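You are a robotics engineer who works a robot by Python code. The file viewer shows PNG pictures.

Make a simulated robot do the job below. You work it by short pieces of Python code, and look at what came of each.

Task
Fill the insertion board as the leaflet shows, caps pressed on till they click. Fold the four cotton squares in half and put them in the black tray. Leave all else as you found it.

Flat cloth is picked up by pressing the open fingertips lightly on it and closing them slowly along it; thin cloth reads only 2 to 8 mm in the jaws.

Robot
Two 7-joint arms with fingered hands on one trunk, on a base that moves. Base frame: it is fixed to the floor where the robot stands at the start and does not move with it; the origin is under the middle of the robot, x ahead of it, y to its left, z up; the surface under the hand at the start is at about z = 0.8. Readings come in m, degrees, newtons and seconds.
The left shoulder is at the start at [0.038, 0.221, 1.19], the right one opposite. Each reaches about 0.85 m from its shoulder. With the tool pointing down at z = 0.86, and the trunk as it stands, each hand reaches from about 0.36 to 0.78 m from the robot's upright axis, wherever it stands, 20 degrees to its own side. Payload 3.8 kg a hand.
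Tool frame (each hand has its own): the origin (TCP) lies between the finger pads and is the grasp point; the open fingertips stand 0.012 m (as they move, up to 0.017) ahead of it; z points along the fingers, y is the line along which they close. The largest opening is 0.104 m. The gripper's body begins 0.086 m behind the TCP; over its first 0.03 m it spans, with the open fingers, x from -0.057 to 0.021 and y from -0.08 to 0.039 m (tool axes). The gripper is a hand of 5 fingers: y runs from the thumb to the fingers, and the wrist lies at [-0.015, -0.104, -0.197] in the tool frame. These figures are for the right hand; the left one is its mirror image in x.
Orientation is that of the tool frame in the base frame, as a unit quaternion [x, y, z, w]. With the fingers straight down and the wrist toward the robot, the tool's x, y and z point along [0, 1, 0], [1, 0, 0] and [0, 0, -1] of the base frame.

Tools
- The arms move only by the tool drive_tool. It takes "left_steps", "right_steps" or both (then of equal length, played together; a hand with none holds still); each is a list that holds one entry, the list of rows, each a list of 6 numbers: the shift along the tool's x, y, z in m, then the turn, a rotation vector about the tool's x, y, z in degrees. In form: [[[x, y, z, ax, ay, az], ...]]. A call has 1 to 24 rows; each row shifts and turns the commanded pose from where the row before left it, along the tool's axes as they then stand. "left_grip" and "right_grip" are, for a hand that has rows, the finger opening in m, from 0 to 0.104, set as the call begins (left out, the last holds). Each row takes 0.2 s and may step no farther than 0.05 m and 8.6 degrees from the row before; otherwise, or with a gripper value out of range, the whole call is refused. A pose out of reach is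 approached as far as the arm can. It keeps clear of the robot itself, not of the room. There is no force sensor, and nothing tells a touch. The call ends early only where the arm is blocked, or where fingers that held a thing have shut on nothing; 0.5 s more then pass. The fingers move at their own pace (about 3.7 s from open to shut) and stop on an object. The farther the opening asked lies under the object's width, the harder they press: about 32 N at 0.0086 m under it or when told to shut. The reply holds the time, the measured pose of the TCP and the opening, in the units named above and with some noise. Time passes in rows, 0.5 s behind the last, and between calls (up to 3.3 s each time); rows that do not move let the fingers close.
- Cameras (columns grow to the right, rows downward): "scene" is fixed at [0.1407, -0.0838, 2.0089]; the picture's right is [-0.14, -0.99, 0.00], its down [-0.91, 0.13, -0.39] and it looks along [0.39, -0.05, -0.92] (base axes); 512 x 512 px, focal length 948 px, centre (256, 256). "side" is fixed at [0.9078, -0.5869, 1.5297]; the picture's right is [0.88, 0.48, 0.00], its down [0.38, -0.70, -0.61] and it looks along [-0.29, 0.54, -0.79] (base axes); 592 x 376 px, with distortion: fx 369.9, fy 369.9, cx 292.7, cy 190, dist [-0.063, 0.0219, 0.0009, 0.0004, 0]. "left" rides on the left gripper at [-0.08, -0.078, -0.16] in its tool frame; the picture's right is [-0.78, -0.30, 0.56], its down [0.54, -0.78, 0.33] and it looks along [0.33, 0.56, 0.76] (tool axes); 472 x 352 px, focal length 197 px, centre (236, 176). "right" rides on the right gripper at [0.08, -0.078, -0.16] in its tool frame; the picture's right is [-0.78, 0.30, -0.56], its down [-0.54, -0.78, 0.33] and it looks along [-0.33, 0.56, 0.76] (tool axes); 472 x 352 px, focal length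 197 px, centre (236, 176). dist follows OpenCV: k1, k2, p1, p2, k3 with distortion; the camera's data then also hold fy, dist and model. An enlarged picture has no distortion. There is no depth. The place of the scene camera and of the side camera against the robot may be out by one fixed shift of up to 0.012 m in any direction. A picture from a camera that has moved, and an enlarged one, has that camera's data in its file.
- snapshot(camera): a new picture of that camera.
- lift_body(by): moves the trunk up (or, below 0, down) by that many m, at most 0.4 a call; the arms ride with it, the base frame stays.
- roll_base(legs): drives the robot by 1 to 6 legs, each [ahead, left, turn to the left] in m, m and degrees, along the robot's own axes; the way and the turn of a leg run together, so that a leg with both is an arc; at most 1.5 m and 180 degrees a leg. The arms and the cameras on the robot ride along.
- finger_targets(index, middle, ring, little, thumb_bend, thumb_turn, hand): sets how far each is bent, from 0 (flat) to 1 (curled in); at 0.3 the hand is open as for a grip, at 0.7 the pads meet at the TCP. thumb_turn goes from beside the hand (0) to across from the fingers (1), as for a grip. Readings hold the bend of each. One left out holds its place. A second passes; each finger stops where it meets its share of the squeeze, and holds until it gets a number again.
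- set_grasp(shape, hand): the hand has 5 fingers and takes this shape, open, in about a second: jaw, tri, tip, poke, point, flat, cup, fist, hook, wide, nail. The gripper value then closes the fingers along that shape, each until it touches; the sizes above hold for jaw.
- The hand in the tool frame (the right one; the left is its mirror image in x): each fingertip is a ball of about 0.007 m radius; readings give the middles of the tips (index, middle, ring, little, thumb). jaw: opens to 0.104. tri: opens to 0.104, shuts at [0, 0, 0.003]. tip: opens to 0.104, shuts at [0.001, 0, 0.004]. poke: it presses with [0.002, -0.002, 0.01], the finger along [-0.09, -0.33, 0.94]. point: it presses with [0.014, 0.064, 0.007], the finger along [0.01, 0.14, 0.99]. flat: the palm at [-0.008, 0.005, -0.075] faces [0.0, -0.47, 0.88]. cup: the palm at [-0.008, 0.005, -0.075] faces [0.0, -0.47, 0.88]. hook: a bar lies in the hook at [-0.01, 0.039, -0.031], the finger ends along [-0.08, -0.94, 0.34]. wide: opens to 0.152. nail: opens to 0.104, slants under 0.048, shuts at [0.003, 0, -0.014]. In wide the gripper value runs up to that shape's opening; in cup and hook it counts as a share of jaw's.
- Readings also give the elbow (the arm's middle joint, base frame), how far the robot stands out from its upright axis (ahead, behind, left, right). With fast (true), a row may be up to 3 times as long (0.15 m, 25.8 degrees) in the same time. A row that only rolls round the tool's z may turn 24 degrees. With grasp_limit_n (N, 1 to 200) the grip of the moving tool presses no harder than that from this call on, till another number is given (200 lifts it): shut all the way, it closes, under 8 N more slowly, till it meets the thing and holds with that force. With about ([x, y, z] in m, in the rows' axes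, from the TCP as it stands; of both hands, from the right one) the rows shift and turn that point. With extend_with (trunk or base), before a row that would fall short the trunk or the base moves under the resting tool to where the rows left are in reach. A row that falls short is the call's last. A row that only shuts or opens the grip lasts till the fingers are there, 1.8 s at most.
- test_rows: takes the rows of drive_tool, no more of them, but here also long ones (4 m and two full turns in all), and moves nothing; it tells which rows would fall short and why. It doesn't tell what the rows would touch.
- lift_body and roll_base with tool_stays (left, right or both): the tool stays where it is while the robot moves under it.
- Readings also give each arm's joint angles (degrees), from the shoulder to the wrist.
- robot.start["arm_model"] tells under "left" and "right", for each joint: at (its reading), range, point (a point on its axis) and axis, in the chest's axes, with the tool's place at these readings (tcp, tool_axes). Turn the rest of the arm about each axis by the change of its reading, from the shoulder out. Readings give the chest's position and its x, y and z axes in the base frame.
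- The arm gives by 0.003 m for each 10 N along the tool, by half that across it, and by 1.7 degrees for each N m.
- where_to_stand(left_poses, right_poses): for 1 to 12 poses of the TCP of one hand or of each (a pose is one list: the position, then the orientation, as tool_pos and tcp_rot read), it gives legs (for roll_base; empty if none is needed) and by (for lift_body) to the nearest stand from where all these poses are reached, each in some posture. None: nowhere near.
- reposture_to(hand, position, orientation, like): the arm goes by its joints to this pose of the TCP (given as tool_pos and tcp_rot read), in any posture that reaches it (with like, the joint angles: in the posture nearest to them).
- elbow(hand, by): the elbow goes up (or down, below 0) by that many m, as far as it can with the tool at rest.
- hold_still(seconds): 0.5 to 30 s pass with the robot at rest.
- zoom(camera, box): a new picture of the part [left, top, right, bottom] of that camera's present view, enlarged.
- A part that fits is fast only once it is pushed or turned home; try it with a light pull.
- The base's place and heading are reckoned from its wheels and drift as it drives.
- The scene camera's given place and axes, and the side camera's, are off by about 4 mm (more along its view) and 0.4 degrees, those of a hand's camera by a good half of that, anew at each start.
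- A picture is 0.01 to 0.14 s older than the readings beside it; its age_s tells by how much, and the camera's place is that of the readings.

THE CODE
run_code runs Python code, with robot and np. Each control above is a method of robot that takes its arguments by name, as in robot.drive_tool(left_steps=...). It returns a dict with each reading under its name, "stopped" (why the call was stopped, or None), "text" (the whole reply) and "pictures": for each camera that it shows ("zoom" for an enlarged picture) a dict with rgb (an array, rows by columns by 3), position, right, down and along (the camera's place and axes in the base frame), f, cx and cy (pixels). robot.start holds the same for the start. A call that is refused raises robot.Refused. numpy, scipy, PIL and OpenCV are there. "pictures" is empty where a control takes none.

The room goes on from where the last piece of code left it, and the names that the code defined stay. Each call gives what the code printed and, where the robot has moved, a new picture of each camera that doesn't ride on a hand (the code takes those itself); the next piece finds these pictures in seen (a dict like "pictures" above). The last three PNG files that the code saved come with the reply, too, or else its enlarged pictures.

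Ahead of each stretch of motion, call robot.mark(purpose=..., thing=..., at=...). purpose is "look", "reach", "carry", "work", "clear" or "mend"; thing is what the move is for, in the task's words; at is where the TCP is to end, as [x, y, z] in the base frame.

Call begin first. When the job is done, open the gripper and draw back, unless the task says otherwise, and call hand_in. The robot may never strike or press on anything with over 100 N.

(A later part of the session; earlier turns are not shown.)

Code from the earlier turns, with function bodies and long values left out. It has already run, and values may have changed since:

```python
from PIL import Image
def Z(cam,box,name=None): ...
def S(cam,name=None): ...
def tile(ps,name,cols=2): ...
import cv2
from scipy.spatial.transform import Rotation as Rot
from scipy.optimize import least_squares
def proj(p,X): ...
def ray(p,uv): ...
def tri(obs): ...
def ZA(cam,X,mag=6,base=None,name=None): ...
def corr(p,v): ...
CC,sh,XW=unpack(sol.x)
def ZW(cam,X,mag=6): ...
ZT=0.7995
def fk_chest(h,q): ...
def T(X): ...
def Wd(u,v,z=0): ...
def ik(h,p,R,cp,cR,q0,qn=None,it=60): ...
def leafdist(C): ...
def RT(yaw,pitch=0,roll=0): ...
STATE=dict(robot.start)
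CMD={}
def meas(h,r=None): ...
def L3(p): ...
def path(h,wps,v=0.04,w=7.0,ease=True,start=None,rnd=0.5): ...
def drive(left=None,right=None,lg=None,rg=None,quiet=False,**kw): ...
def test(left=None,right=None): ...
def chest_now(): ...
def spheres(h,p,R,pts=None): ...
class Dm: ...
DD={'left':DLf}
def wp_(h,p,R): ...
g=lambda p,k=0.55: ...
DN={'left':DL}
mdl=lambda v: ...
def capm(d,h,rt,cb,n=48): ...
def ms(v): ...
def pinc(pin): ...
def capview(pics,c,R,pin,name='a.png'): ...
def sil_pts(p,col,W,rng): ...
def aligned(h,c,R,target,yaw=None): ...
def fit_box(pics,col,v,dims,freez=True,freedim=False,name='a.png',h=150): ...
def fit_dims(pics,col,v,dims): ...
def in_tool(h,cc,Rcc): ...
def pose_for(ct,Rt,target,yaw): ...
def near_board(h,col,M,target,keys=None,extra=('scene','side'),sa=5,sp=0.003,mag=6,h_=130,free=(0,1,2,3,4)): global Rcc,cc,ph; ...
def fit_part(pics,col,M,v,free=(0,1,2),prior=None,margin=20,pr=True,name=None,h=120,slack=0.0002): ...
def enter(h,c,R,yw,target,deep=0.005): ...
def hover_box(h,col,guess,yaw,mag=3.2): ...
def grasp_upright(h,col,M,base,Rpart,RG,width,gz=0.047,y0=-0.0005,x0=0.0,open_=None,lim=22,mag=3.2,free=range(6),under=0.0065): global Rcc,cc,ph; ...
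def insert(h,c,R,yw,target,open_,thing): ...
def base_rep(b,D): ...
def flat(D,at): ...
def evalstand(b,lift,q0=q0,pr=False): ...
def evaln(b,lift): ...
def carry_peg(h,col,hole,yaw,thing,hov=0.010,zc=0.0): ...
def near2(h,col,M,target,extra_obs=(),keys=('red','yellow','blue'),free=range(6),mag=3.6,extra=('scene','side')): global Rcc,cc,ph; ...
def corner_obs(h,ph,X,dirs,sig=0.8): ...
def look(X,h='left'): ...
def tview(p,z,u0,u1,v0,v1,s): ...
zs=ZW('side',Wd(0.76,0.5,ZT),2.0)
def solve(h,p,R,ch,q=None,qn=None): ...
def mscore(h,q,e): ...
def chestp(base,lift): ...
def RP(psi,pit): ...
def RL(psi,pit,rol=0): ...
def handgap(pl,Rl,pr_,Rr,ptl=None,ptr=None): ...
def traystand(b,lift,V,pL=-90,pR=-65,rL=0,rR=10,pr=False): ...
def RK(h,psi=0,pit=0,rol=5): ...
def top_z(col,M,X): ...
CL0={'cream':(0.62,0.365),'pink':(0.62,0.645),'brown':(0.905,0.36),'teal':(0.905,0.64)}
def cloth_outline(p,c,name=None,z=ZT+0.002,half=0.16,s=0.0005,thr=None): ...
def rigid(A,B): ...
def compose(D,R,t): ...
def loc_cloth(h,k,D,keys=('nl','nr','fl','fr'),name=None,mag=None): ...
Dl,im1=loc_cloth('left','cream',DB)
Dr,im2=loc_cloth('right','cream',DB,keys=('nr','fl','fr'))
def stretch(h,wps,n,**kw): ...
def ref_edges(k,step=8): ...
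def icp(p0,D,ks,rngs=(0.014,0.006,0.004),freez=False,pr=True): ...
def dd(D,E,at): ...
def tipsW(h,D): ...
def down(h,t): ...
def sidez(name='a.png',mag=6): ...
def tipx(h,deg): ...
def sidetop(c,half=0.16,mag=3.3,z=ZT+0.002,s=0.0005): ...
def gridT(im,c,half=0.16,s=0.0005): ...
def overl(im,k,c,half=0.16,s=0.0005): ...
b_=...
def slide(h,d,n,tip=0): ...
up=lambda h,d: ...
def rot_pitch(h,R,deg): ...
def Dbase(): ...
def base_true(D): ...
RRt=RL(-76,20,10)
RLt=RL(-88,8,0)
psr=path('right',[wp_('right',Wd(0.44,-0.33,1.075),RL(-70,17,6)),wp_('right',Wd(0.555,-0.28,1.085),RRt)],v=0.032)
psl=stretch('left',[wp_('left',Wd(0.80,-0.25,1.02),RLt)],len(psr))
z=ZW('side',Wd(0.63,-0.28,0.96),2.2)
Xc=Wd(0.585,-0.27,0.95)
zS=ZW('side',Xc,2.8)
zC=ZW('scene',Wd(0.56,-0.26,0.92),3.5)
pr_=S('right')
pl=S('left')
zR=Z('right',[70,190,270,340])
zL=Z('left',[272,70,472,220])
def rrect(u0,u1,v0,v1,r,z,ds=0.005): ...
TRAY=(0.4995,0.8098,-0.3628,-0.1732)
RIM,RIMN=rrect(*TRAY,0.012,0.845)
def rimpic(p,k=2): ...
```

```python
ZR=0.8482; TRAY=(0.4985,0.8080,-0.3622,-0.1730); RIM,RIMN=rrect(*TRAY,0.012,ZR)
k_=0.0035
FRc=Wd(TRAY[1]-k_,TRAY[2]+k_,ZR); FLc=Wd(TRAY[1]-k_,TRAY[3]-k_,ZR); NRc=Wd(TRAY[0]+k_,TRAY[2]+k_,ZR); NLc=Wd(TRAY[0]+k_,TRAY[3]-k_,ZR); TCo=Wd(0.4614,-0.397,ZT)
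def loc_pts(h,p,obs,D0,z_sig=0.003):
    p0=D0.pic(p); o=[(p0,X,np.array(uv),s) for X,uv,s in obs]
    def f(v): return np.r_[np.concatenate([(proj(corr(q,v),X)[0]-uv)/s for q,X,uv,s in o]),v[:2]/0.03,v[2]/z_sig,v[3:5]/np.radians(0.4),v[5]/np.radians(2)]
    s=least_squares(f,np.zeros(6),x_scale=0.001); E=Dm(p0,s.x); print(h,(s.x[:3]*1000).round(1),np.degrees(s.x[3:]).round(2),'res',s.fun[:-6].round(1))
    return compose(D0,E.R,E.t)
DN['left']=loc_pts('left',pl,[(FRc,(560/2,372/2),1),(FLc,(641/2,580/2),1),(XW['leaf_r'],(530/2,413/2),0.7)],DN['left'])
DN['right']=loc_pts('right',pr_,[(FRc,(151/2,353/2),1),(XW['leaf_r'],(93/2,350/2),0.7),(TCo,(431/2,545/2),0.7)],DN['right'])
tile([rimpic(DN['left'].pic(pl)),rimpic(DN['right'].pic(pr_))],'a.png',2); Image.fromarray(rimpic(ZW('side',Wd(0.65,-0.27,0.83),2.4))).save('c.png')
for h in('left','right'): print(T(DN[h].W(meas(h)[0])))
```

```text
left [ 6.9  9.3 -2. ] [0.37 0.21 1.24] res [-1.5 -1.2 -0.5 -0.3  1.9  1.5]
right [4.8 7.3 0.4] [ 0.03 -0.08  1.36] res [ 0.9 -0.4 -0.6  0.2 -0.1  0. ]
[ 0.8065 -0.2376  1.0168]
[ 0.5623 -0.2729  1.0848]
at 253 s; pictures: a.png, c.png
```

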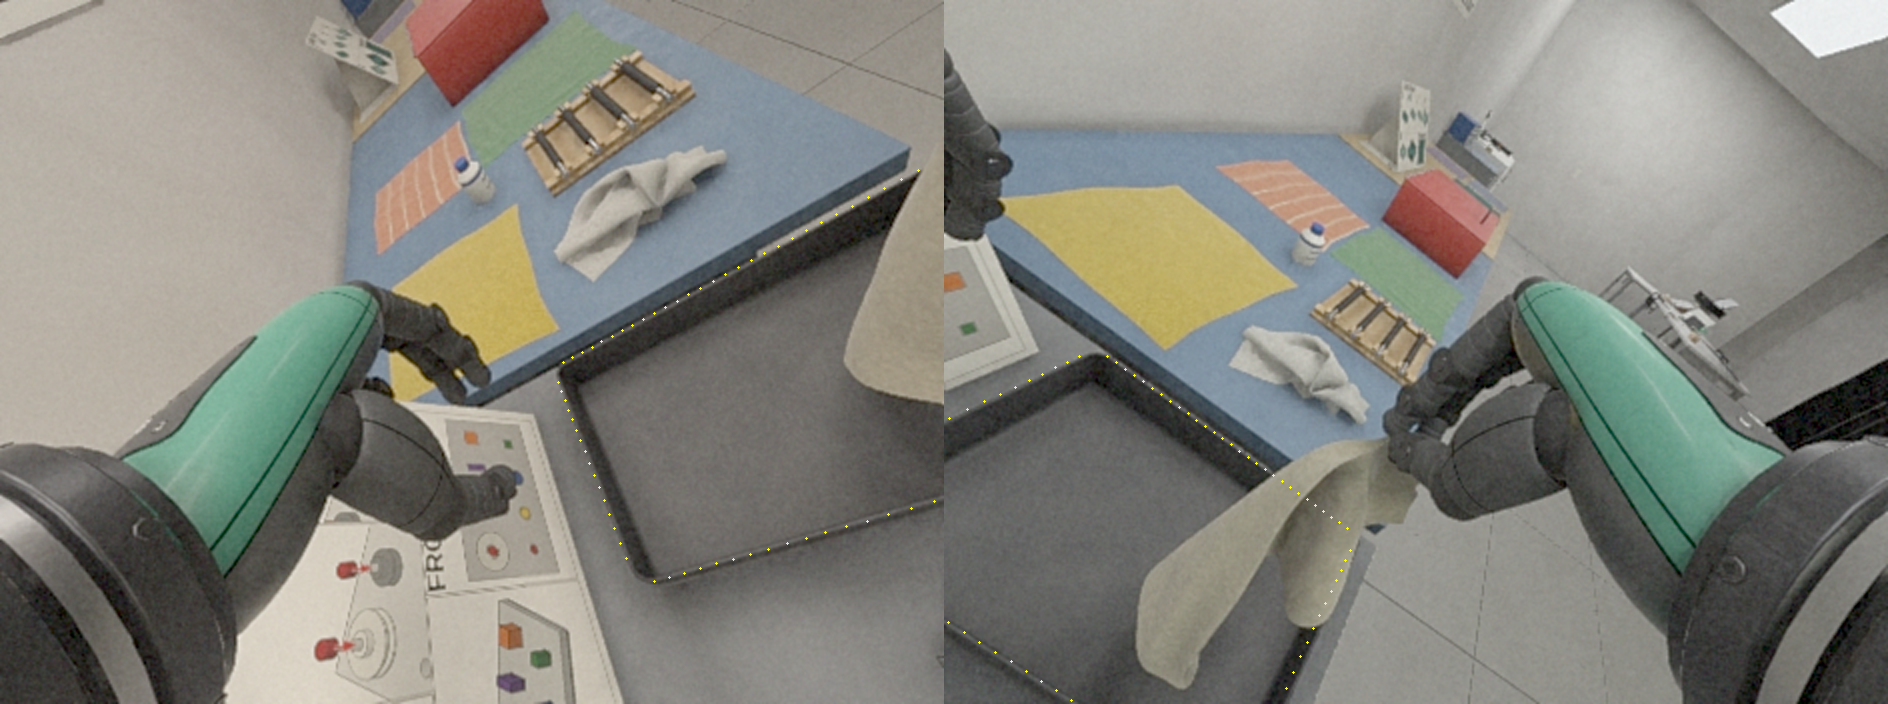

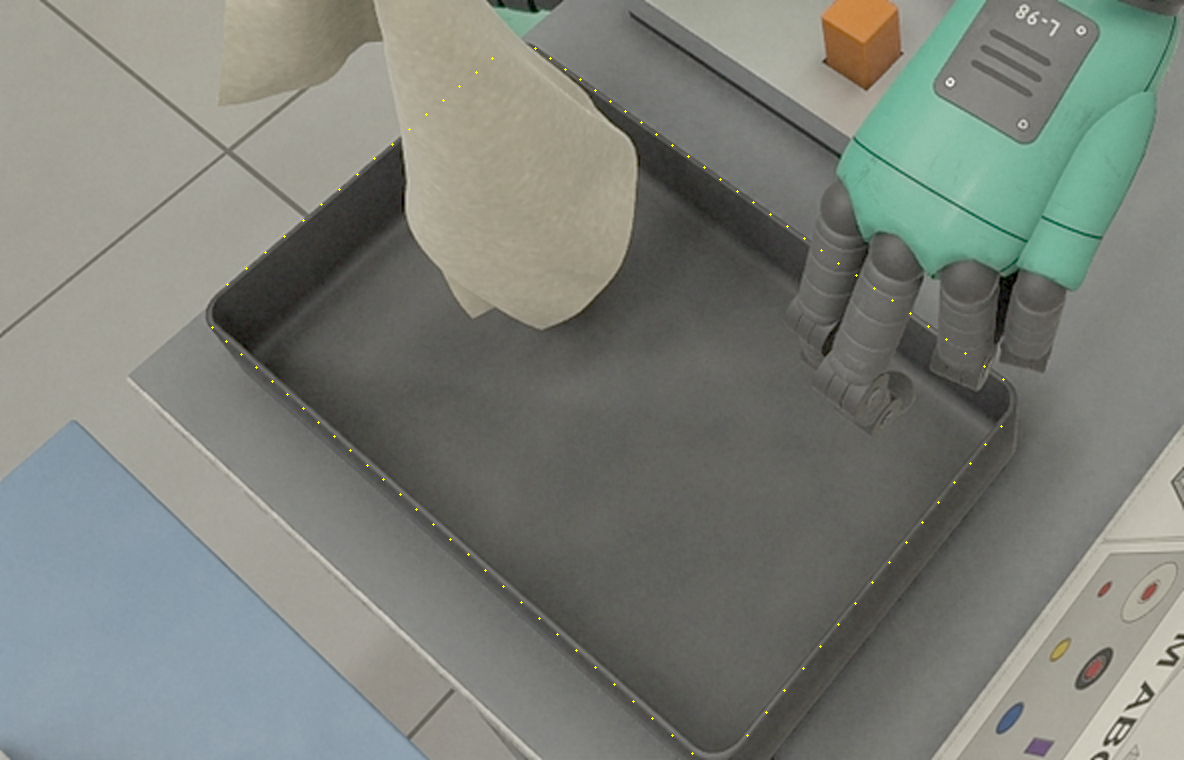

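```python
def epi(pA,uvA,pB,poly):
    d=ray(pA,np.array(uvA)); ts=np.arange(0.3,1.4,0.0005); X=pA['position']+ts[:,None]*d; X=X[(X[:,2]>0.80)&(X[:,2]<1.08)]
    uv=proj(pB,X); poly=np.array(poly,float); dense=np.vstack([np.linspace(a,b,40) for a,b in zip(poly[:-1],poly[1:])])
    dd_=np.linalg.norm(uv[:,None]-dense[None],axis=2).min(1); j=dd_.argmin(); return X[j],dd_[j]
zRw=DN['right'].pic(zR); zLw=DN['left'].pic(zL); Pp=DN['right'].W(meas('right')[0])-[0,0,0.008]
pR_=np.array([(135,447),(115,490),(105,560),(103,620),(112,668),(140,700)])/2
pL_=(np.array([(1645,525),(1665,560),(1720,590),(1800,615),(1888,632)])-[944,0])/2
for uv in[(565,460),(580,500),(620,538),(665,568),(715,590),(755,573),(800,533),(822,490),(835,410),(828,372)]:
    a,ea=epi(zS,np.array(uv)/2,zRw,pR_); b,eb=epi(zS,np.array(uv)/2,zLw,pL_)
    print(uv,'R',T(a).round(3),'%.1f'%ea,'d %.3f'%np.linalg.norm(a-Pp),' L',T(b).round(3),'%.1f'%eb,'d %.3f'%np.linalg.norm(b-Pp))
for n,o in(('B',[(zS,(358/2,330/2)),(zC,(927/2,570/2)),(zRw,(785/2,262/2))]),('A',[(zC,(846/2,648/2)),(zRw,(752/2,333/2))]),('lobe2',[(zC,(365/2,548/2)),(zRw,(520/2,585/2))]),('lobe1',[(zC,(122/2,540/2)),(DN['right'].pic(pr_),(237/2,687/2))])):
    X,e=tri([(p,np.array(uv)) for p,uv in o]); print(n,T(X).round(3),np.round(e,4),'d %.3f'%np.linalg.norm(X-Pp))
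```

```text
(565, 460) R [ 0.554 -0.284  0.882] 166.2 d 0.195  L [ 0.529 -0.275  0.845] 189.6 d 0.234
(580, 500) R [ 0.559 -0.288  0.863] 153.2 d 0.214  L [ 0.525 -0.276  0.811] 154.6 d 0.269
(620, 538) R [ 0.572 -0.285  0.845] 127.4 d 0.233  L [ 0.586 -0.29   0.869] 111.1 d 0.210
(665, 568) R [ 0.586 -0.28   0.83 ] 99.7 d 0.248  L [ 0.597 -0.284  0.848] 69.7 d 0.231
(715, 590) R [ 0.603 -0.273  0.82 ] 69.0 d 0.260  L [ 0.61  -0.276  0.833] 30.6 d 0.249
(755, 573) R [ 0.615 -0.261  0.83 ] 44.6 d 0.253  L [ 0.623 -0.264  0.844] 11.4 d 0.241
(800, 533) R [ 0.628 -0.244  0.852] 14.3 d 0.236  L [ 0.635 -0.248  0.865] 0.2 d 0.225
(822, 490) R [ 0.631 -0.231  0.87 ] 0.1 d 0.222  L [ 0.643 -0.238  0.891] 0.2 d 0.206
(835, 410) R [ 0.605 -0.2    0.861] 0.0 d 0.231  L [ 0.618 -0.208  0.883] 9.8 d 0.212
(828, 372) R [ 0.622 -0.208  0.913] 0.1 d 0.186  L [ 0.62  -0.207  0.911] 33.8 d 0.188
B [ 0.523 -0.316  0.991] [0.0113 0.0033 0.0131] d 0.104
A [ 0.511 -0.3    0.989] [0.0001 0.0001] d 0.105
lobe2 [ 0.535 -0.225  0.965] [0.0017 0.0017] d 0.124
lobe1 [ 0.567 -0.196  0.884] [0.0006 0.0006] d 0.208
at 253 s; pictures: none, as the robot has not moved
```

```python
prw=DN['right'].pic(pr_)
pC=np.array([(108,420),(110,480),(113,522),(122,541),(160,545),(230,520),(300,480),(330,450),(380,432)])/2
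for uv in[(200,582),(194,605),(192,630),(196,660),(215,677),(237,687)]:
    a,e=epi(prw,np.array(uv)/2,zC,pC); b,eb=epi(prw,np.array(uv)/2,zS,np.array([(715,590),(755,573),(800,533),(822,490),(835,410),(828,372),(790,335),(770,305),(720,265)])/2)
    print(uv,T(a).round(3),'%.1f d %.3f'%(e,np.linalg.norm(a-Pp)),' side',T(b).round(3),'%.1f d %.3f'%(eb,np.linalg.norm(b-Pp)))
pRr=np.array([(715,137),(620,142),(560,160),(440,225),(330,310),(220,390),(135,447)])/2
for uv in[(540,105),(620,165),(670,215),(720,265),(790,335),(828,372)]:
    a,e=epi(zS,np.array(uv)/2,zRw,pRr); print('crest',uv,T(a).round(3),'%.1f'%e)
zz=ZW('side',Wd(0.615,-0.225,0.895),6); zr=DN['right'].pic(ZA('right',DN['right'].rep(Wd(0.605,-0.21,0.89)),4.5,pr_))
def enh(p,k=2):
    f=cv2.GaussianBlur(p['rgb'].astype(np.float32).mean(2),(0,0),0.8); m=np.median(f[f>np.percentile(f,60)]); return cv2.resize(np.clip((f-m)*5+150,0,255).astype(np.uint8),None,fx=k,fy=k,interpolation=cv2.INTER_CUBIC)
Image.fromarray(enh(zz)).save('a.png'); Image.fromarray(enh(zr)).save('b.png')
```

```text
(200, 582) [ 0.631 -0.251  0.8  ] 30.1 d 0.286  side [ 0.627 -0.234  0.857] 0.2 d 0.233
(194, 605) [ 0.623 -0.237  0.8  ] 29.8 d 0.285  side [ 0.616 -0.207  0.912] 0.1 d 0.185
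(192, 630) [ 0.612 -0.225  0.8  ] 24.3 d 0.285  side [ 0.61  -0.215  0.842] 0.1 d 0.246
(196, 660) [ 0.595 -0.211  0.805] 0.1 d 0.281  side [ 0.596 -0.196  0.881] 0.1 d 0.213
(215, 677) [ 0.579 -0.2    0.851] 0.0 d 0.238  side [ 0.581 -0.194  0.881] 0.1 d 0.212
(237, 687) [ 0.567 -0.193  0.891] 0.9 d 0.202  side [ 0.568 -0.193  0.894] 0.1 d 0.200
crest (540, 105) [ 0.583 -0.251  1.073] 0.4
crest (620, 165) [ 0.597 -0.241  1.045] 0.1
crest (670, 215) [ 0.604 -0.235  1.02 ] 0.3
crest (720, 265) [ 0.611 -0.229  0.991] 0.6
crest (790, 335) [ 0.622 -0.218  0.948] 0.1
crest (828, 372) [ 0.631 -0.214  0.927] 11.8
at 253 s; pictures: a.png, b.png
```

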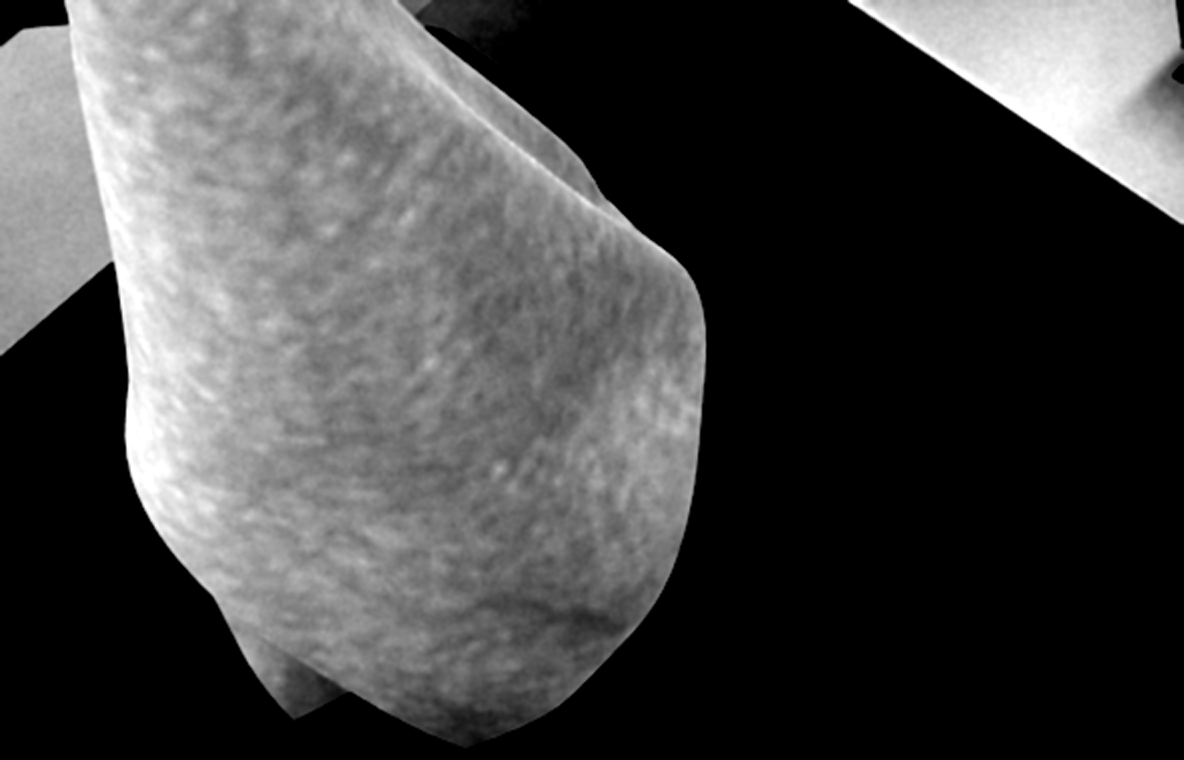

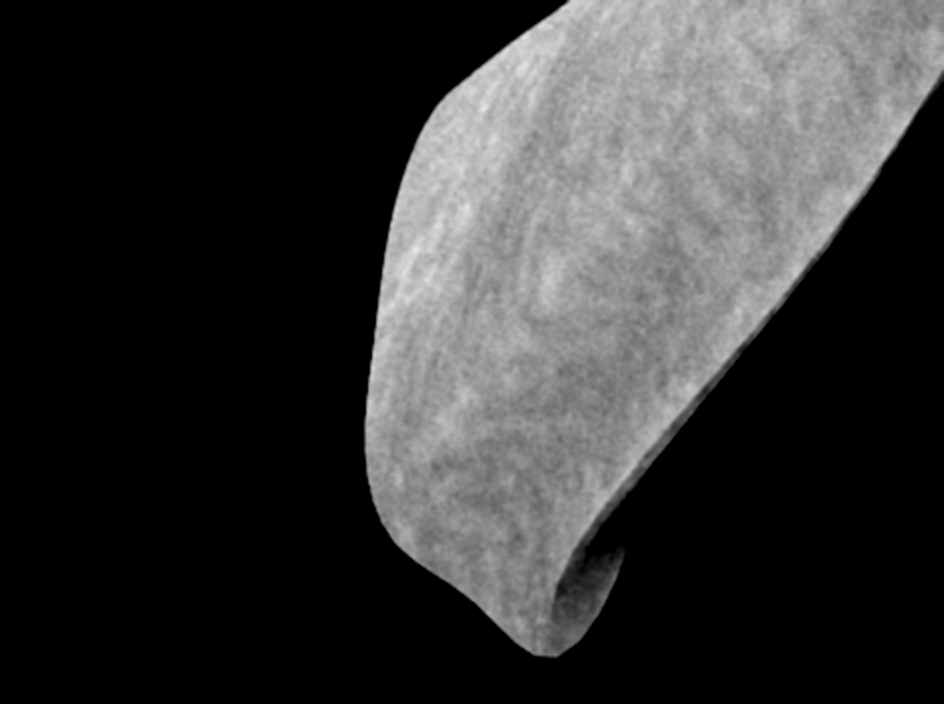

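```python
for h in('left','right'): DD[h]=flat(DN[h],meas(h)[0])
def RX(psi,rol,tilt=0): return RT(psi)@Rot.from_euler('y',-rol,degrees=True).as_matrix()@Rot.from_euler('x',-tilt,degrees=True).as_matrix()
RGx=RX(-20,55); print(T(RGx[:,2]),T(RGx[:,1]))
Gx=Wd(0.60,-0.228,0.905); Sx=Gx-RGx[:,2]*0.085
psl=path('left',[wp_('left',Wd(0.73,-0.15,1.0),RX(-55,28)),wp_('left',Sx,RGx)])
fin=[wp_('left',Gx,RGx)]
def fkpts(h,q=None):
    cp,cR=chest_now(); pts=fk_chest(h,np.array(STATE[h+'_joint angles']) if q is None else q)[2]; return (cR@pts.T).T+cp
q=np.array(STATE['left_joint angles']); pr0,Rr0=meas('right'); ptr=fkpts('right')
for p,R in psl+fin:
    q,e,pts=ik('left',p,R,*chest_now(),q); C,r_=spheres('left',DD['left'].W(p),DD['left'].R@R,(DD['left'].R@pts.T).T+DD['left'].t)
    print(T(DD['left'].W(p)).round(3),'e %.3f'%e,q.round(),'gap %.3f'%handgap(p,R,pr0,Rr0,pts,ptr),'low %.3f'%(C[:,2]-r_).min(),'leaf %.3f'%(leafdist(C)-r_).min())
t=test(left=psl+fin)
```

```text
[-0.2802 -0.7698 -0.5736] [ 0.9397 -0.342   0.    ]
[ 0.8   -0.229  1.015] e 0.000 [ 48.  50. -16.  84.  67. -73. -11.] gap 0.080 low 1.014 leaf 0.120
[ 0.787 -0.215  1.013] e 0.000 [ 43.  52. -13.  89.  67. -73.  -3.] gap 0.072 low 1.009 leaf 0.123
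[ 0.775 -0.201  1.01 ] e 0.000 [ 38.  54. -10.  94.  68. -72.   5.] gap 0.066 low 1.005 leaf 0.127
[ 0.763 -0.188  1.007] e 0.000 [ 32.  56.  -6.  98.  69. -72.  13.] gap 0.062 low 1.002 leaf 0.132
[ 0.751 -0.174  1.005] e 0.000 [ 25.  58.  -1. 103.  70. -71.  21.] gap 0.060 low 0.999 leaf 0.137
[ 0.738 -0.164  1.001] e 0.000 [ 18.  58.   4. 108.  69. -69.  28.] gap 0.058 low 0.994 leaf 0.143
[ 0.724 -0.157  0.996] e 0.000 [ 10.  57.   9. 113.  67. -67.  36.] gap 0.055 low 0.984 leaf 0.151
[ 0.708 -0.154  0.99 ] e 0.000 [  4.  54.  13. 118.  63. -65.  44.] gap 0.051 low 0.970 leaf 0.159
[ 0.693 -0.154  0.984] e 0.000 [ -1.  50.  15. 123.  56. -63.  51.] gap 0.049 low 0.953 leaf 0.169
[ 0.677 -0.156  0.977] e 0.000 [ -4.  45.  15. 127.  49. -61.  59.] gap 0.049 low 0.935 leaf 0.179
[ 0.662 -0.158  0.97 ] e 0.000 [ -7.  40.  14. 131.  40. -59.  65.] gap 0.053 low 0.917 leaf 0.189
[ 0.646 -0.16   0.964] e 0.000 [-10.  34.  12. 134.  31. -58.  72.] gap 0.061 low 0.899 leaf 0.200
[ 0.631 -0.162  0.957] e 0.000 [-12.  27.   9. 137.  21. -57.  77.] gap 0.072 low 0.883 leaf 0.211
[ 0.624 -0.163  0.954] e 0.000 [-13.  24.   8. 138.  17. -56.  79.] gap 0.078 low 0.876 leaf 0.216
[ 0.6   -0.228  0.905] e 0.000 [ -4.  18.  -5. 125.   4. -51.  82.] gap 0.077 low 0.857 leaf 0.215
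every row is in reach
left fingertips at the last pose, as now bent (base frame): [[0.546, -0.34, 0.912], [0.551, -0.332, 0.898], [0.551, -0.264, 0.918], [0.556, -0.254, 0.913], [0.501, -0.307, 0.905]]
at 253 s; pictures: scene, side
```

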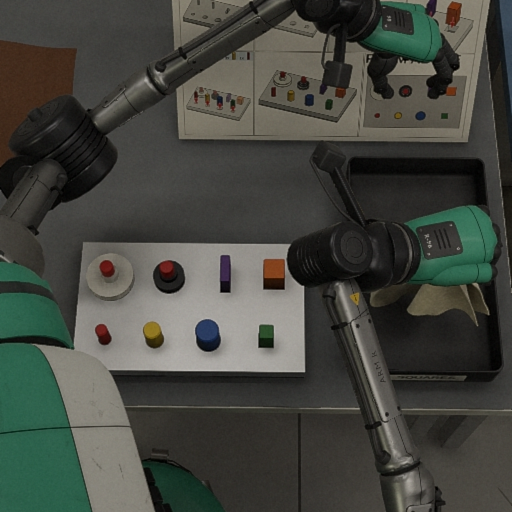

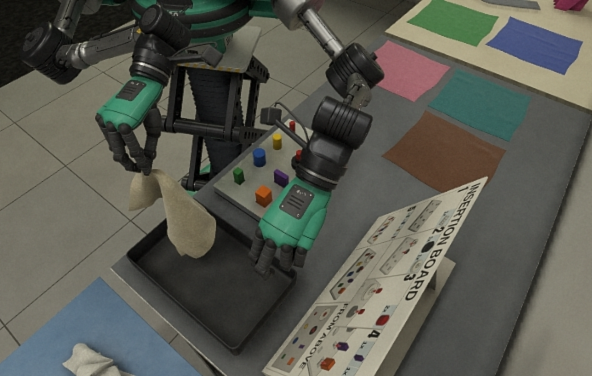

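```python
def hp(im,s1,s2):
    f=np.log(im.astype(np.float32).mean(2)+1); return cv2.GaussianBlur(f,(0,0),s1)-cv2.GaussianBlur(f,(0,0),s2)
print(zs['f'],im1.shape,im2.shape,b_[0].shape)
c=CL0['cream']
refs=[tview(zs,ZT+0.002,c[0]-.18,c[0]+.18,c[1]-.18,c[1]+.18,0.0005),im2,b_[0],b_[1]]
tile([np.dstack([np.clip(hp(r_,1.5,10)*4000+128,0,255).astype(np.uint8)]*3) for r_ in refs],'a.png',2)
```

```text
713.3 (721, 720, 3) (721, 720, 3) (641, 641, 3)
at 253 s; pictures: a.png
```

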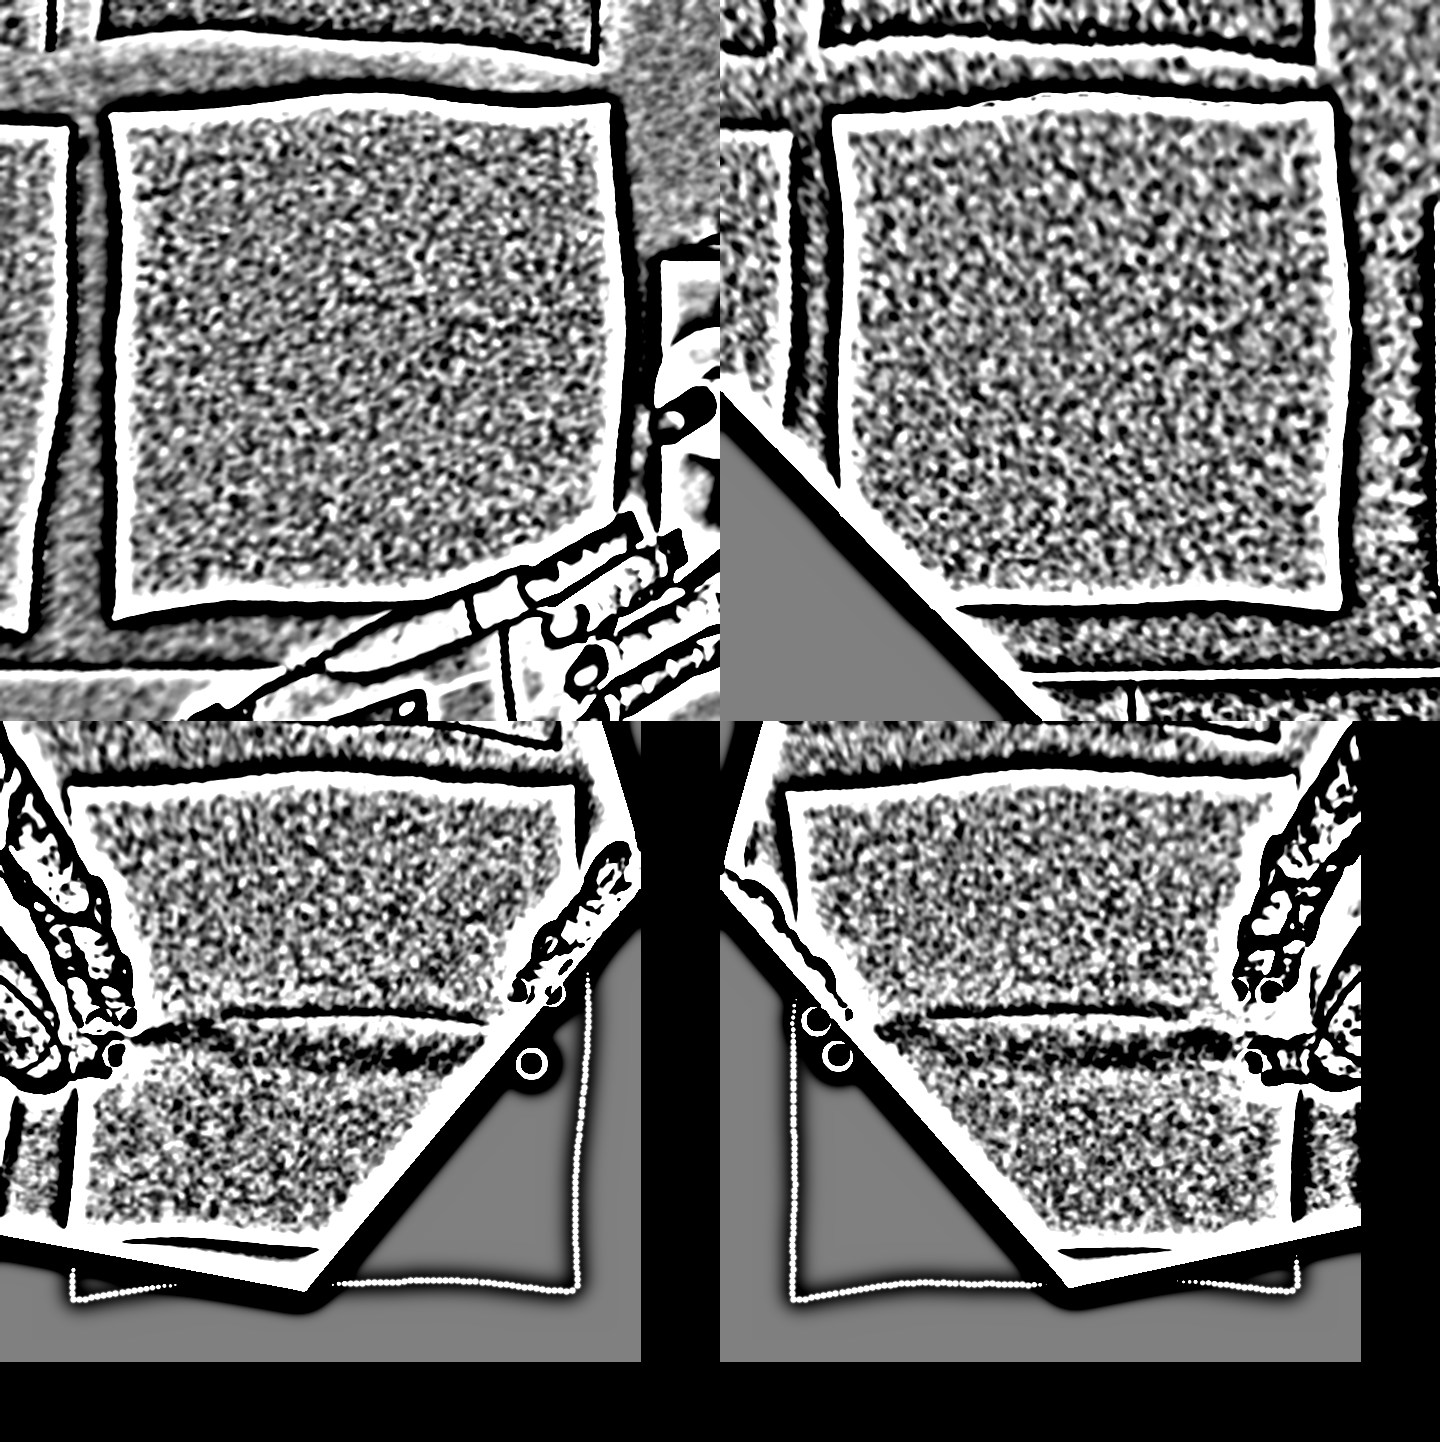

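```python
def nhp(im,mask,s1,s2):
    f=np.log(im.astype(np.float32).mean(2)+1); m=mask.astype(np.float32)
    G=lambda a,s:cv2.GaussianBlur(a,(0,0),s)
    h_=(G(f*m,s1)/(G(m,s1)+1e-6)-G(f*m,s2)/(G(m,s2)+1e-6))*m
    return np.clip(h_,-0.05,0.05)
def creammask(im,er=3):
    f=cv2.GaussianBlur(im.astype(np.float32),(0,0),1.5); m=((f[...,0]-f[...,2])/(f.sum(2)+1)>0.075)&(f.mean(2)>70)&(np.abs(f[...,0]-f[...,1])/(f.sum(2)+1)<0.05)
    return cv2.erode(m.astype(np.uint8),np.ones((er,er),np.uint8))
REFim=tview(zs,ZT+0.002,c[0]-.15,c[0]+.15,c[1]-.15,c[1]+.15,0.001); mk=creammask(REFim,5); REF=nhp(REFim,mk,0.7,4)
ac=cv2.matchTemplate(REF,REF[110:190,110:190],cv2.TM_CCOEFF_NORMED); ac2=ac.copy(); ac2[104:117,104:117]=0; print('autocorr',ac2.max(),np.unravel_index(ac2.argmax(),ac.shape))
def avgzoom(fn,n=4):
    ps=[fn() for _ in range(n)]; p=dict(ps[0]); p['rgb']=np.mean([q['rgb'].astype(np.float32) for q in ps],0); return p
def warp_patch(img,uv,A,r):
    yy,xx=np.mgrid[-r:r+1,-r:r+1].astype(np.float32)
    return cv2.remap(img,(uv[0]+A[0,0]*xx+A[0,1]*yy).astype(np.float32),(uv[1]+A[1,0]*xx+A[1,1]*yy).astype(np.float32),cv2.INTER_LINEAR)
r2=lambda a:np.array([[np.cos(a),-np.sin(a)],[np.sin(a),np.cos(a)]])
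def search(img,uv,pxmm,r=18,ts=(1,0.85,0.72,0.6,0.5),top=4):
    out=[]; yy,xx=np.mgrid[-r:r+1,-r:r+1]; win=((xx**2+yy**2)<=r*r).astype(np.float32); Rp=cv2.copyMakeBorder(REF,10,10,10,10,cv2.BORDER_CONSTANT)
    en=np.sqrt(cv2.matchTemplate(Rp*Rp,win,cv2.TM_CCORR).clip(0)+0.15*win.sum()*REF[mk>0].var())
    for t in ts:
        for ph_ in([0] if t==1 else np.arange(0,180,30 if t>0.8 else 15)):
            for th in np.arange(0,360,7.5):
                A=pxmm*r2(np.radians(ph_))@np.diag([1,t])@r2(np.radians(th)); P=warp_patch(img,uv,A,r); P=(P-cv2.GaussianBlur(P,(0,0),4))*win; P/=np.linalg.norm(P)+1e-9
                m=cv2.matchTemplate(Rp,P,cv2.TM_CCORR)/en; j=np.unravel_index(m.argmax(),m.shape); out.append((float(m.max()),j[1]+r-10,j[0]+r-10,t,ph_,th,A))
    out.sort(key=lambda o:-o[0]); return out[:top]
mat=lambda x,y:np.array([c[0]+.15-y*0.001,c[1]+.15-x*0.001])
zz=ZW('side',Wd(0.605,-0.235,0.91),6); mz=creammask(zz['rgb'],5); HZ=nhp(zz['rgb'],mz,1.8,16)
pxmm=zz['f']/((Wd(0.62,-0.245,0.92)-zz['position'])@zz['along'])/1000; print(pxmm)
im=cv2.resize(np.dstack([np.clip(HZ*3000+128,0,255).astype(np.uint8)]*3),None,fx=2,fy=2)
import time; t0=time.time()
for uv in[(215,180),(250,290),(170,100)]:
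    cv2.circle(im,(uv[0]*2,uv[1]*2),6,(255,0,0),2)
    print(uv,[(round(o[0],2),mat(o[1],o[2]).round(3).tolist(),o[3],int(o[4]),o[5]) for o in search(HZ,uv,pxmm)],time.time()-t0)
Image.fromarray(im).save('a.png')
```

```text
autocorr 0.14840576 (np.int64(118), np.int64(216))
3.084322432417272
(215, 180) [(0.57, [0.678, 0.386], 0.72, 0, np.float64(225.0)), (0.55, [0.678, 0.386], 0.72, 165, np.float64(60.0)), (0.51, [0.678, 0.386], 0.72, 165, np.float64(52.5)), (0.49, [0.678, 0.386], 0.72, 0, np.float64(217.5))] 1.8774101734161377
(250, 290) [(0.69, [0.707, 0.433], 0.6, 0, np.float64(225.0)), (0.66, [0.708, 0.433], 0.6, 0, np.float64(232.5)), (0.59, [0.707, 0.433], 0.5, 0, np.float64(232.5)), (0.57, [0.708, 0.433], 0.72, 0, np.float64(225.0))] 3.7511088848114014
(170, 100) [(0.49, [0.664, 0.352], 0.85, 0, np.float64(217.5)), (0.46, [0.664, 0.351], 0.85, 150, np.float64(67.5)), (0.41, [0.532, 0.402], 0.5, 60, np.float64(292.5)), (0.4, [0.583, 0.457], 0.6, 15, np.float64(345.0))] 5.605353116989136
at 253 s; pictures: a.png
```

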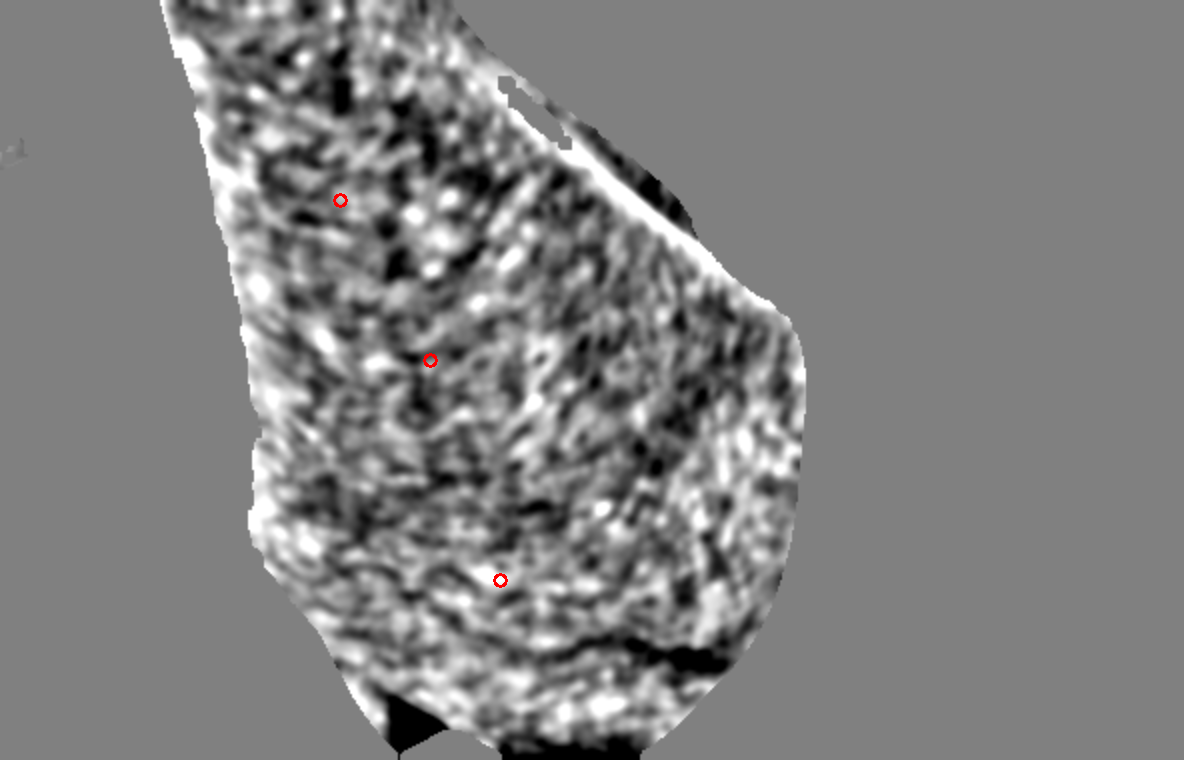

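```python
from scipy.optimize import minimize
def ncc_at(img,mimg,m,uv,A,r,win):
    P=warp_patch(img,uv,A,r); w=win*(warp_patch(mimg,uv,A,r)>0.9)*mk_p[m[1]:m[1]+2*r+1,m[0]:m[0]+2*r+1]
    Q=REF_p[m[1]:m[1]+2*r+1,m[0]:m[0]+2*r+1]
    if w.sum()<0.4*win.sum(): return -1
    P=P-cv2.GaussianBlur(P,(0,0),4); P=P-(P*w).sum()/w.sum(); Q=Q-(Q*w).sum()/w.sum()
    return float((P*Q*w).sum()/np.sqrt((P*P*w).sum()*(Q*Q*w).sum()+1e-12))
def grow(img,mimg,seeds,r=12,step=8,thr=0.55):
    global REF_p,mk_p
    REF_p=cv2.copyMakeBorder(REF,r,r,r,r,cv2.BORDER_CONSTANT); mk_p=cv2.copyMakeBorder(mk,r,r,r,r,cv2.BORDER_CONSTANT)
    yy,xx=np.mgrid[-r:r+1,-r:r+1]; win=((xx**2+yy**2)<=r*r).astype(np.float32); mimg=mimg.astype(np.float32)
    done={}; tries={}; Q=[]
    for (mx,my),uv,A in seeds:
        m=(int(round(mx/step))*step,int(round(my/step))*step); Q.append((1,m,np.array(uv)+A@np.array([m[0]-mx,m[1]-my]),A))
    while Q:
        Q.sort(key=lambda e:e[0]); s0,m,uv,A=Q.pop()
        if m in done or tries.get(m,0)>=2 or not(0<=m[0]<REF.shape[1] and 0<=m[1]<REF.shape[0]): continue
        tries[m]=tries.get(m,0)+1
        f=lambda x:-ncc_at(img,mimg,m,uv+A@x[:2],A@(np.eye(2)+x[2:].reshape(2,2)*0.1),r,win)+0.004*(x@x)
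        s=minimize(f,np.zeros(6),method='Nelder-Mead',options=dict(initial_simplex=np.vstack([np.zeros(6),np.eye(6)*0.9]),maxfev=160,xatol=0.05,fatol=0.002))
        if -s.fun<thr: continue
        uv2=uv+A@s.x[:2]; A2=A@(np.eye(2)+s.x[2:].reshape(2,2)*0.1); done[m]=(uv2,A2,-s.fun)
        for d in((step,0),(-step,0),(0,step),(0,-step)): Q.append((-s.fun,(m[0]+d[0],m[1]+d[1]),uv2+A2@np.array(d),A2))
    return done
def showmap(p,done,k=2):
    im=cv2.resize(g(dict(rgb=p['rgb']),0.7),None,fx=k,fy=k,interpolation=cv2.INTER_CUBIC)
    for m,(uv,A,s) in done.items():
        u,v=mat(*m); q=(int(uv[0]*k),int(uv[1]*k)); cv2.circle(im,q,2,(255,0,0) if abs(u-0.62)>0.005 else (0,0,255),-1)
        if m[0]%24==0 and m[1]%24==0: cv2.putText(im,'%d,%d'%(round((u-0.62)*1000),round((0.489-v)*1000)),(q[0]+3,q[1]),0,0.45,(0,0,160),1)
    return im
o=search(HZ,(250,290),pxmm)[0]; MS=grow(HZ,mz,[((o[1],o[2]),(250,290),o[6])]); print(len(MS))
Image.fromarray(showmap(zz,MS)).save('a.png')
zr0=avgzoom(lambda:ZA('right',DN['right'].rep(Wd(0.595,-0.215,0.93)),3.6,pr_),8); zr=DN['right'].pic(zr0); zr['rgb']=zr0['rgb']
f=cv2.GaussianBlur(zr['rgb'],(0,0),1.5); mr=cv2.erode((((f[...,0]-f[...,2])/(f.sum(2)+1)>0.05)&(f.mean(2)>50)).astype(np.uint8),np.ones((5,5),np.uint8))
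pxr=zr['f']/((Wd(0.6,-0.205,0.92)-zr['position'])@zr['along'])/1000; HR=nhp(zr['rgb'],mr,1.2,10); print(pxr)
Image.fromarray(cv2.resize(np.dstack([np.clip(HR*3000+128,0,255).astype(np.uint8)]*3),None,fx=2,fy=2)).save('b.png')
```

```text
207
3.227275970953229
at 253 s; pictures: a.png, b.png
```

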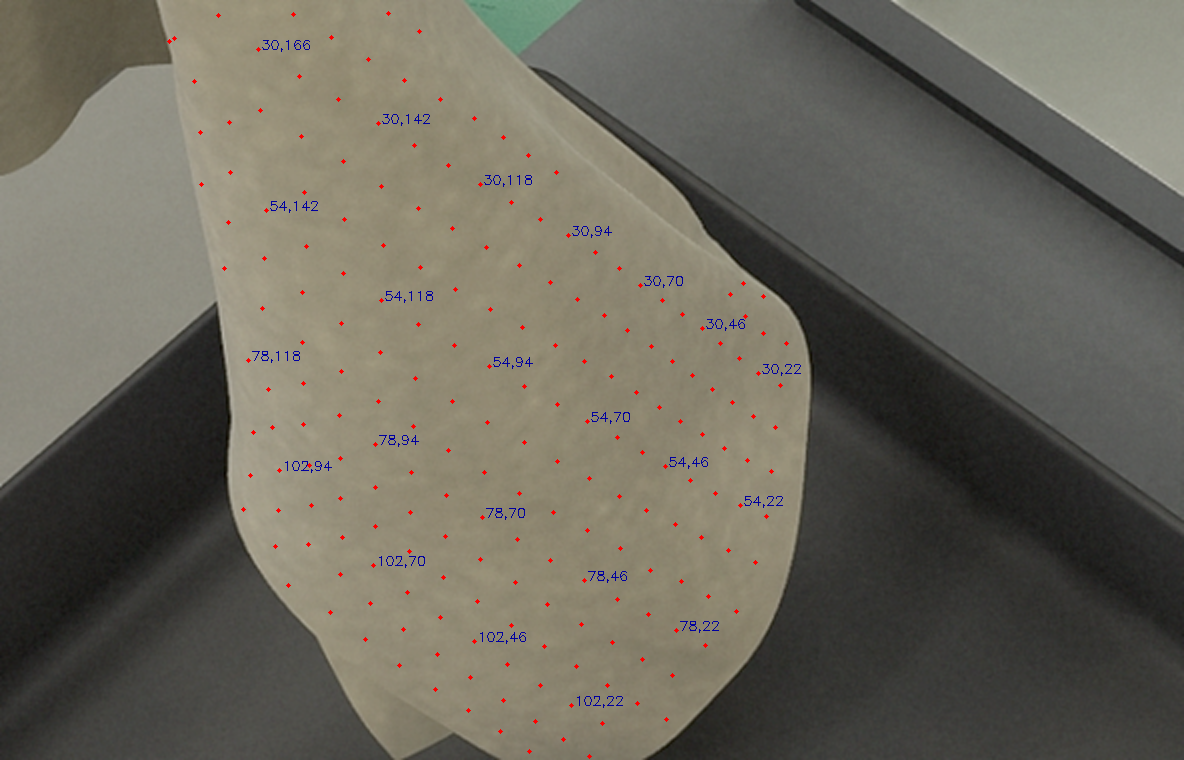

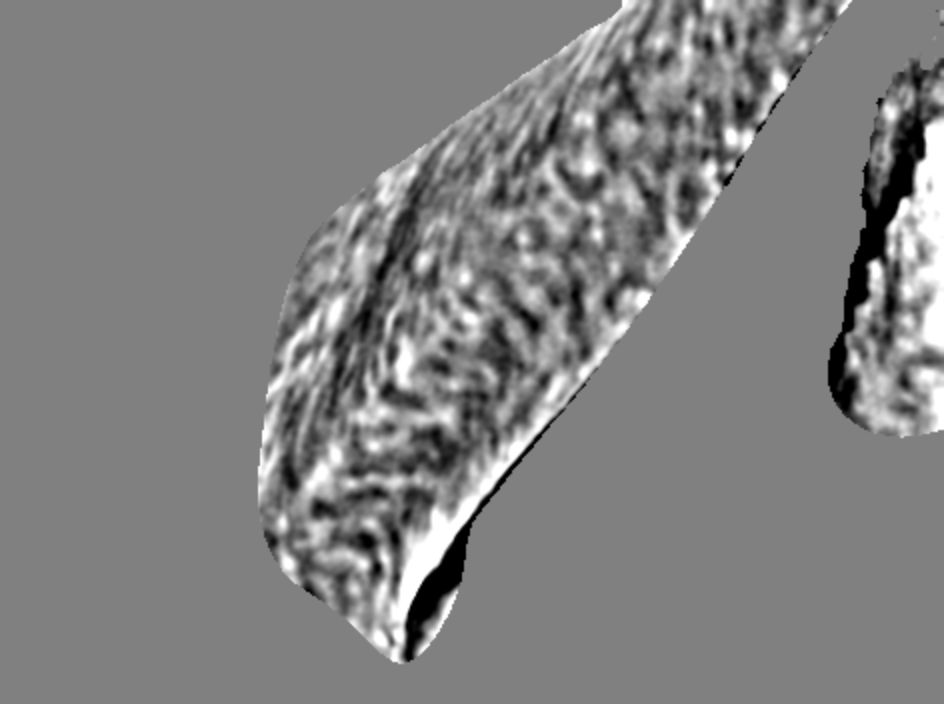

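```python
seeds=[]
for uv in[(290,100),(250,150),(215,195)]:
    os_=search(HR,uv,pxr,r=14,ts=(0.85,0.7,0.58,0.48,0.4)); print(uv,[(round(o[0],2),mat(o[1],o[2]).round(3).tolist(),o[3],int(o[4]),float(o[5])) for o in os_])
    seeds.append((os_[0][0],((os_[0][1],os_[0][2]),uv,os_[0][6])))
seeds.sort(key=lambda s:-s[0])
MR=grow(HR,mr,[seeds[0][1]],thr=0.5); print(len(MR))
zr8=dict(zr,rgb=zr['rgb'].astype(np.uint8)); Image.fromarray(showmap(zr8,MR)).save('a.png')
```

```text
(290, 100) [(0.54, [0.63, 0.391], 0.7, 75, 240.0), (0.52, [0.63, 0.391], 0.7, 60, 255.0), (0.5, [0.63, 0.39], 0.85, 60, 255.0), (0.48, [0.639, 0.386], 0.4, 75, 292.5)]
(250, 150) [(0.54, [0.611, 0.372], 0.48, 30, 105.0), (0.53, [0.611, 0.372], 0.48, 30, 112.5), (0.52, [0.553, 0.299], 0.58, 60, 322.5), (0.51, [0.553, 0.299], 0.58, 60, 330.0)]
(215, 195) [(0.5, [0.633, 0.295], 0.4, 45, 270.0), (0.49, [0.54, 0.387], 0.48, 165, 300.0), (0.49, [0.588, 0.389], 0.58, 15, 52.5), (0.49, [0.613, 0.316], 0.58, 45, 262.5)]
9
at 253 s; pictures: a.png
```

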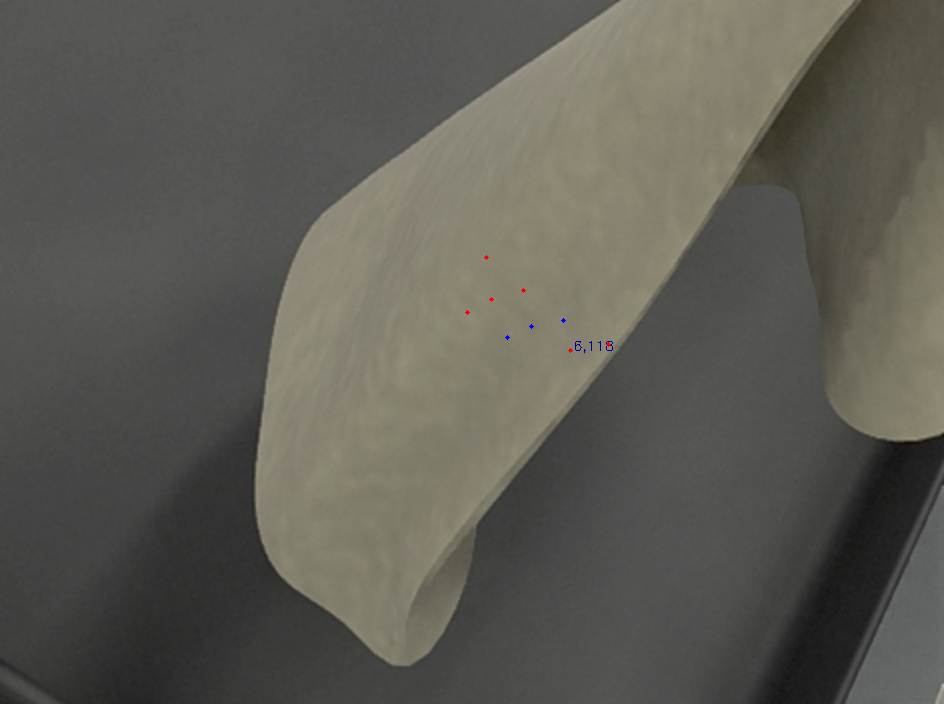

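```python
best={}
for uv in[(290,100),(310,60),(270,120),(330,30)]:
    o=search(HR,uv,pxr*(1.0 if uv[1]>90 else 1.12),r=14,ts=(0.85,0.7,0.58,0.48))[0]; M_=grow(HR,mr,[((o[1],o[2]),uv,o[6])],thr=0.47); print(uv,round(o[0],2),mat(o[1],o[2]).round(3),len(M_))
    if len(M_)>len(best): best=M_
MR=best; Image.fromarray(showmap(zr8,MR)).save('a.png')
print([(mat(*m).round(3).tolist(),T(tri([(zz,MS[m][0]),(zr,MR[m][0])])[0]).round(3).tolist(),round(tri([(zz,MS[m][0]),(zr,MR[m][0])])[1][0]*1000,1)) for m in MR if m in MS][:30])
```

```text
(290, 100) 0.54 [0.63  0.391] 68
(310, 60) 0.56 [0.633 0.375] 76
(270, 120) 0.49 [0.655 0.289] 4
(330, 30) 0.47 [0.635 0.364] 76
[([0.642, 0.371], [0.608, -0.237, 0.983], 0.2), ([0.642, 0.379], [0.607, -0.234, 0.975], 0.5), ([0.642, 0.387], [0.608, -0.23, 0.966], 0.3), ([0.634, 0.347], [0.6, -0.241, 1.008], 1.5), ([0.642, 0.363], [0.607, -0.241, 0.991], 1.3), ([0.642, 0.451], [0.604, -0.209, 0.903], 3.3), ([0.65, 0.451], [0.607, -0.214, 0.896], 1.8), ([0.642, 0.459], [0.604, -0.208, 0.895], 3.7), ([0.658, 0.451], [0.61, -0.218, 0.89], 0.3), ([0.65, 0.459], [0.607, -0.212, 0.89], 2.4)]
at 253 s; pictures: a.png
```

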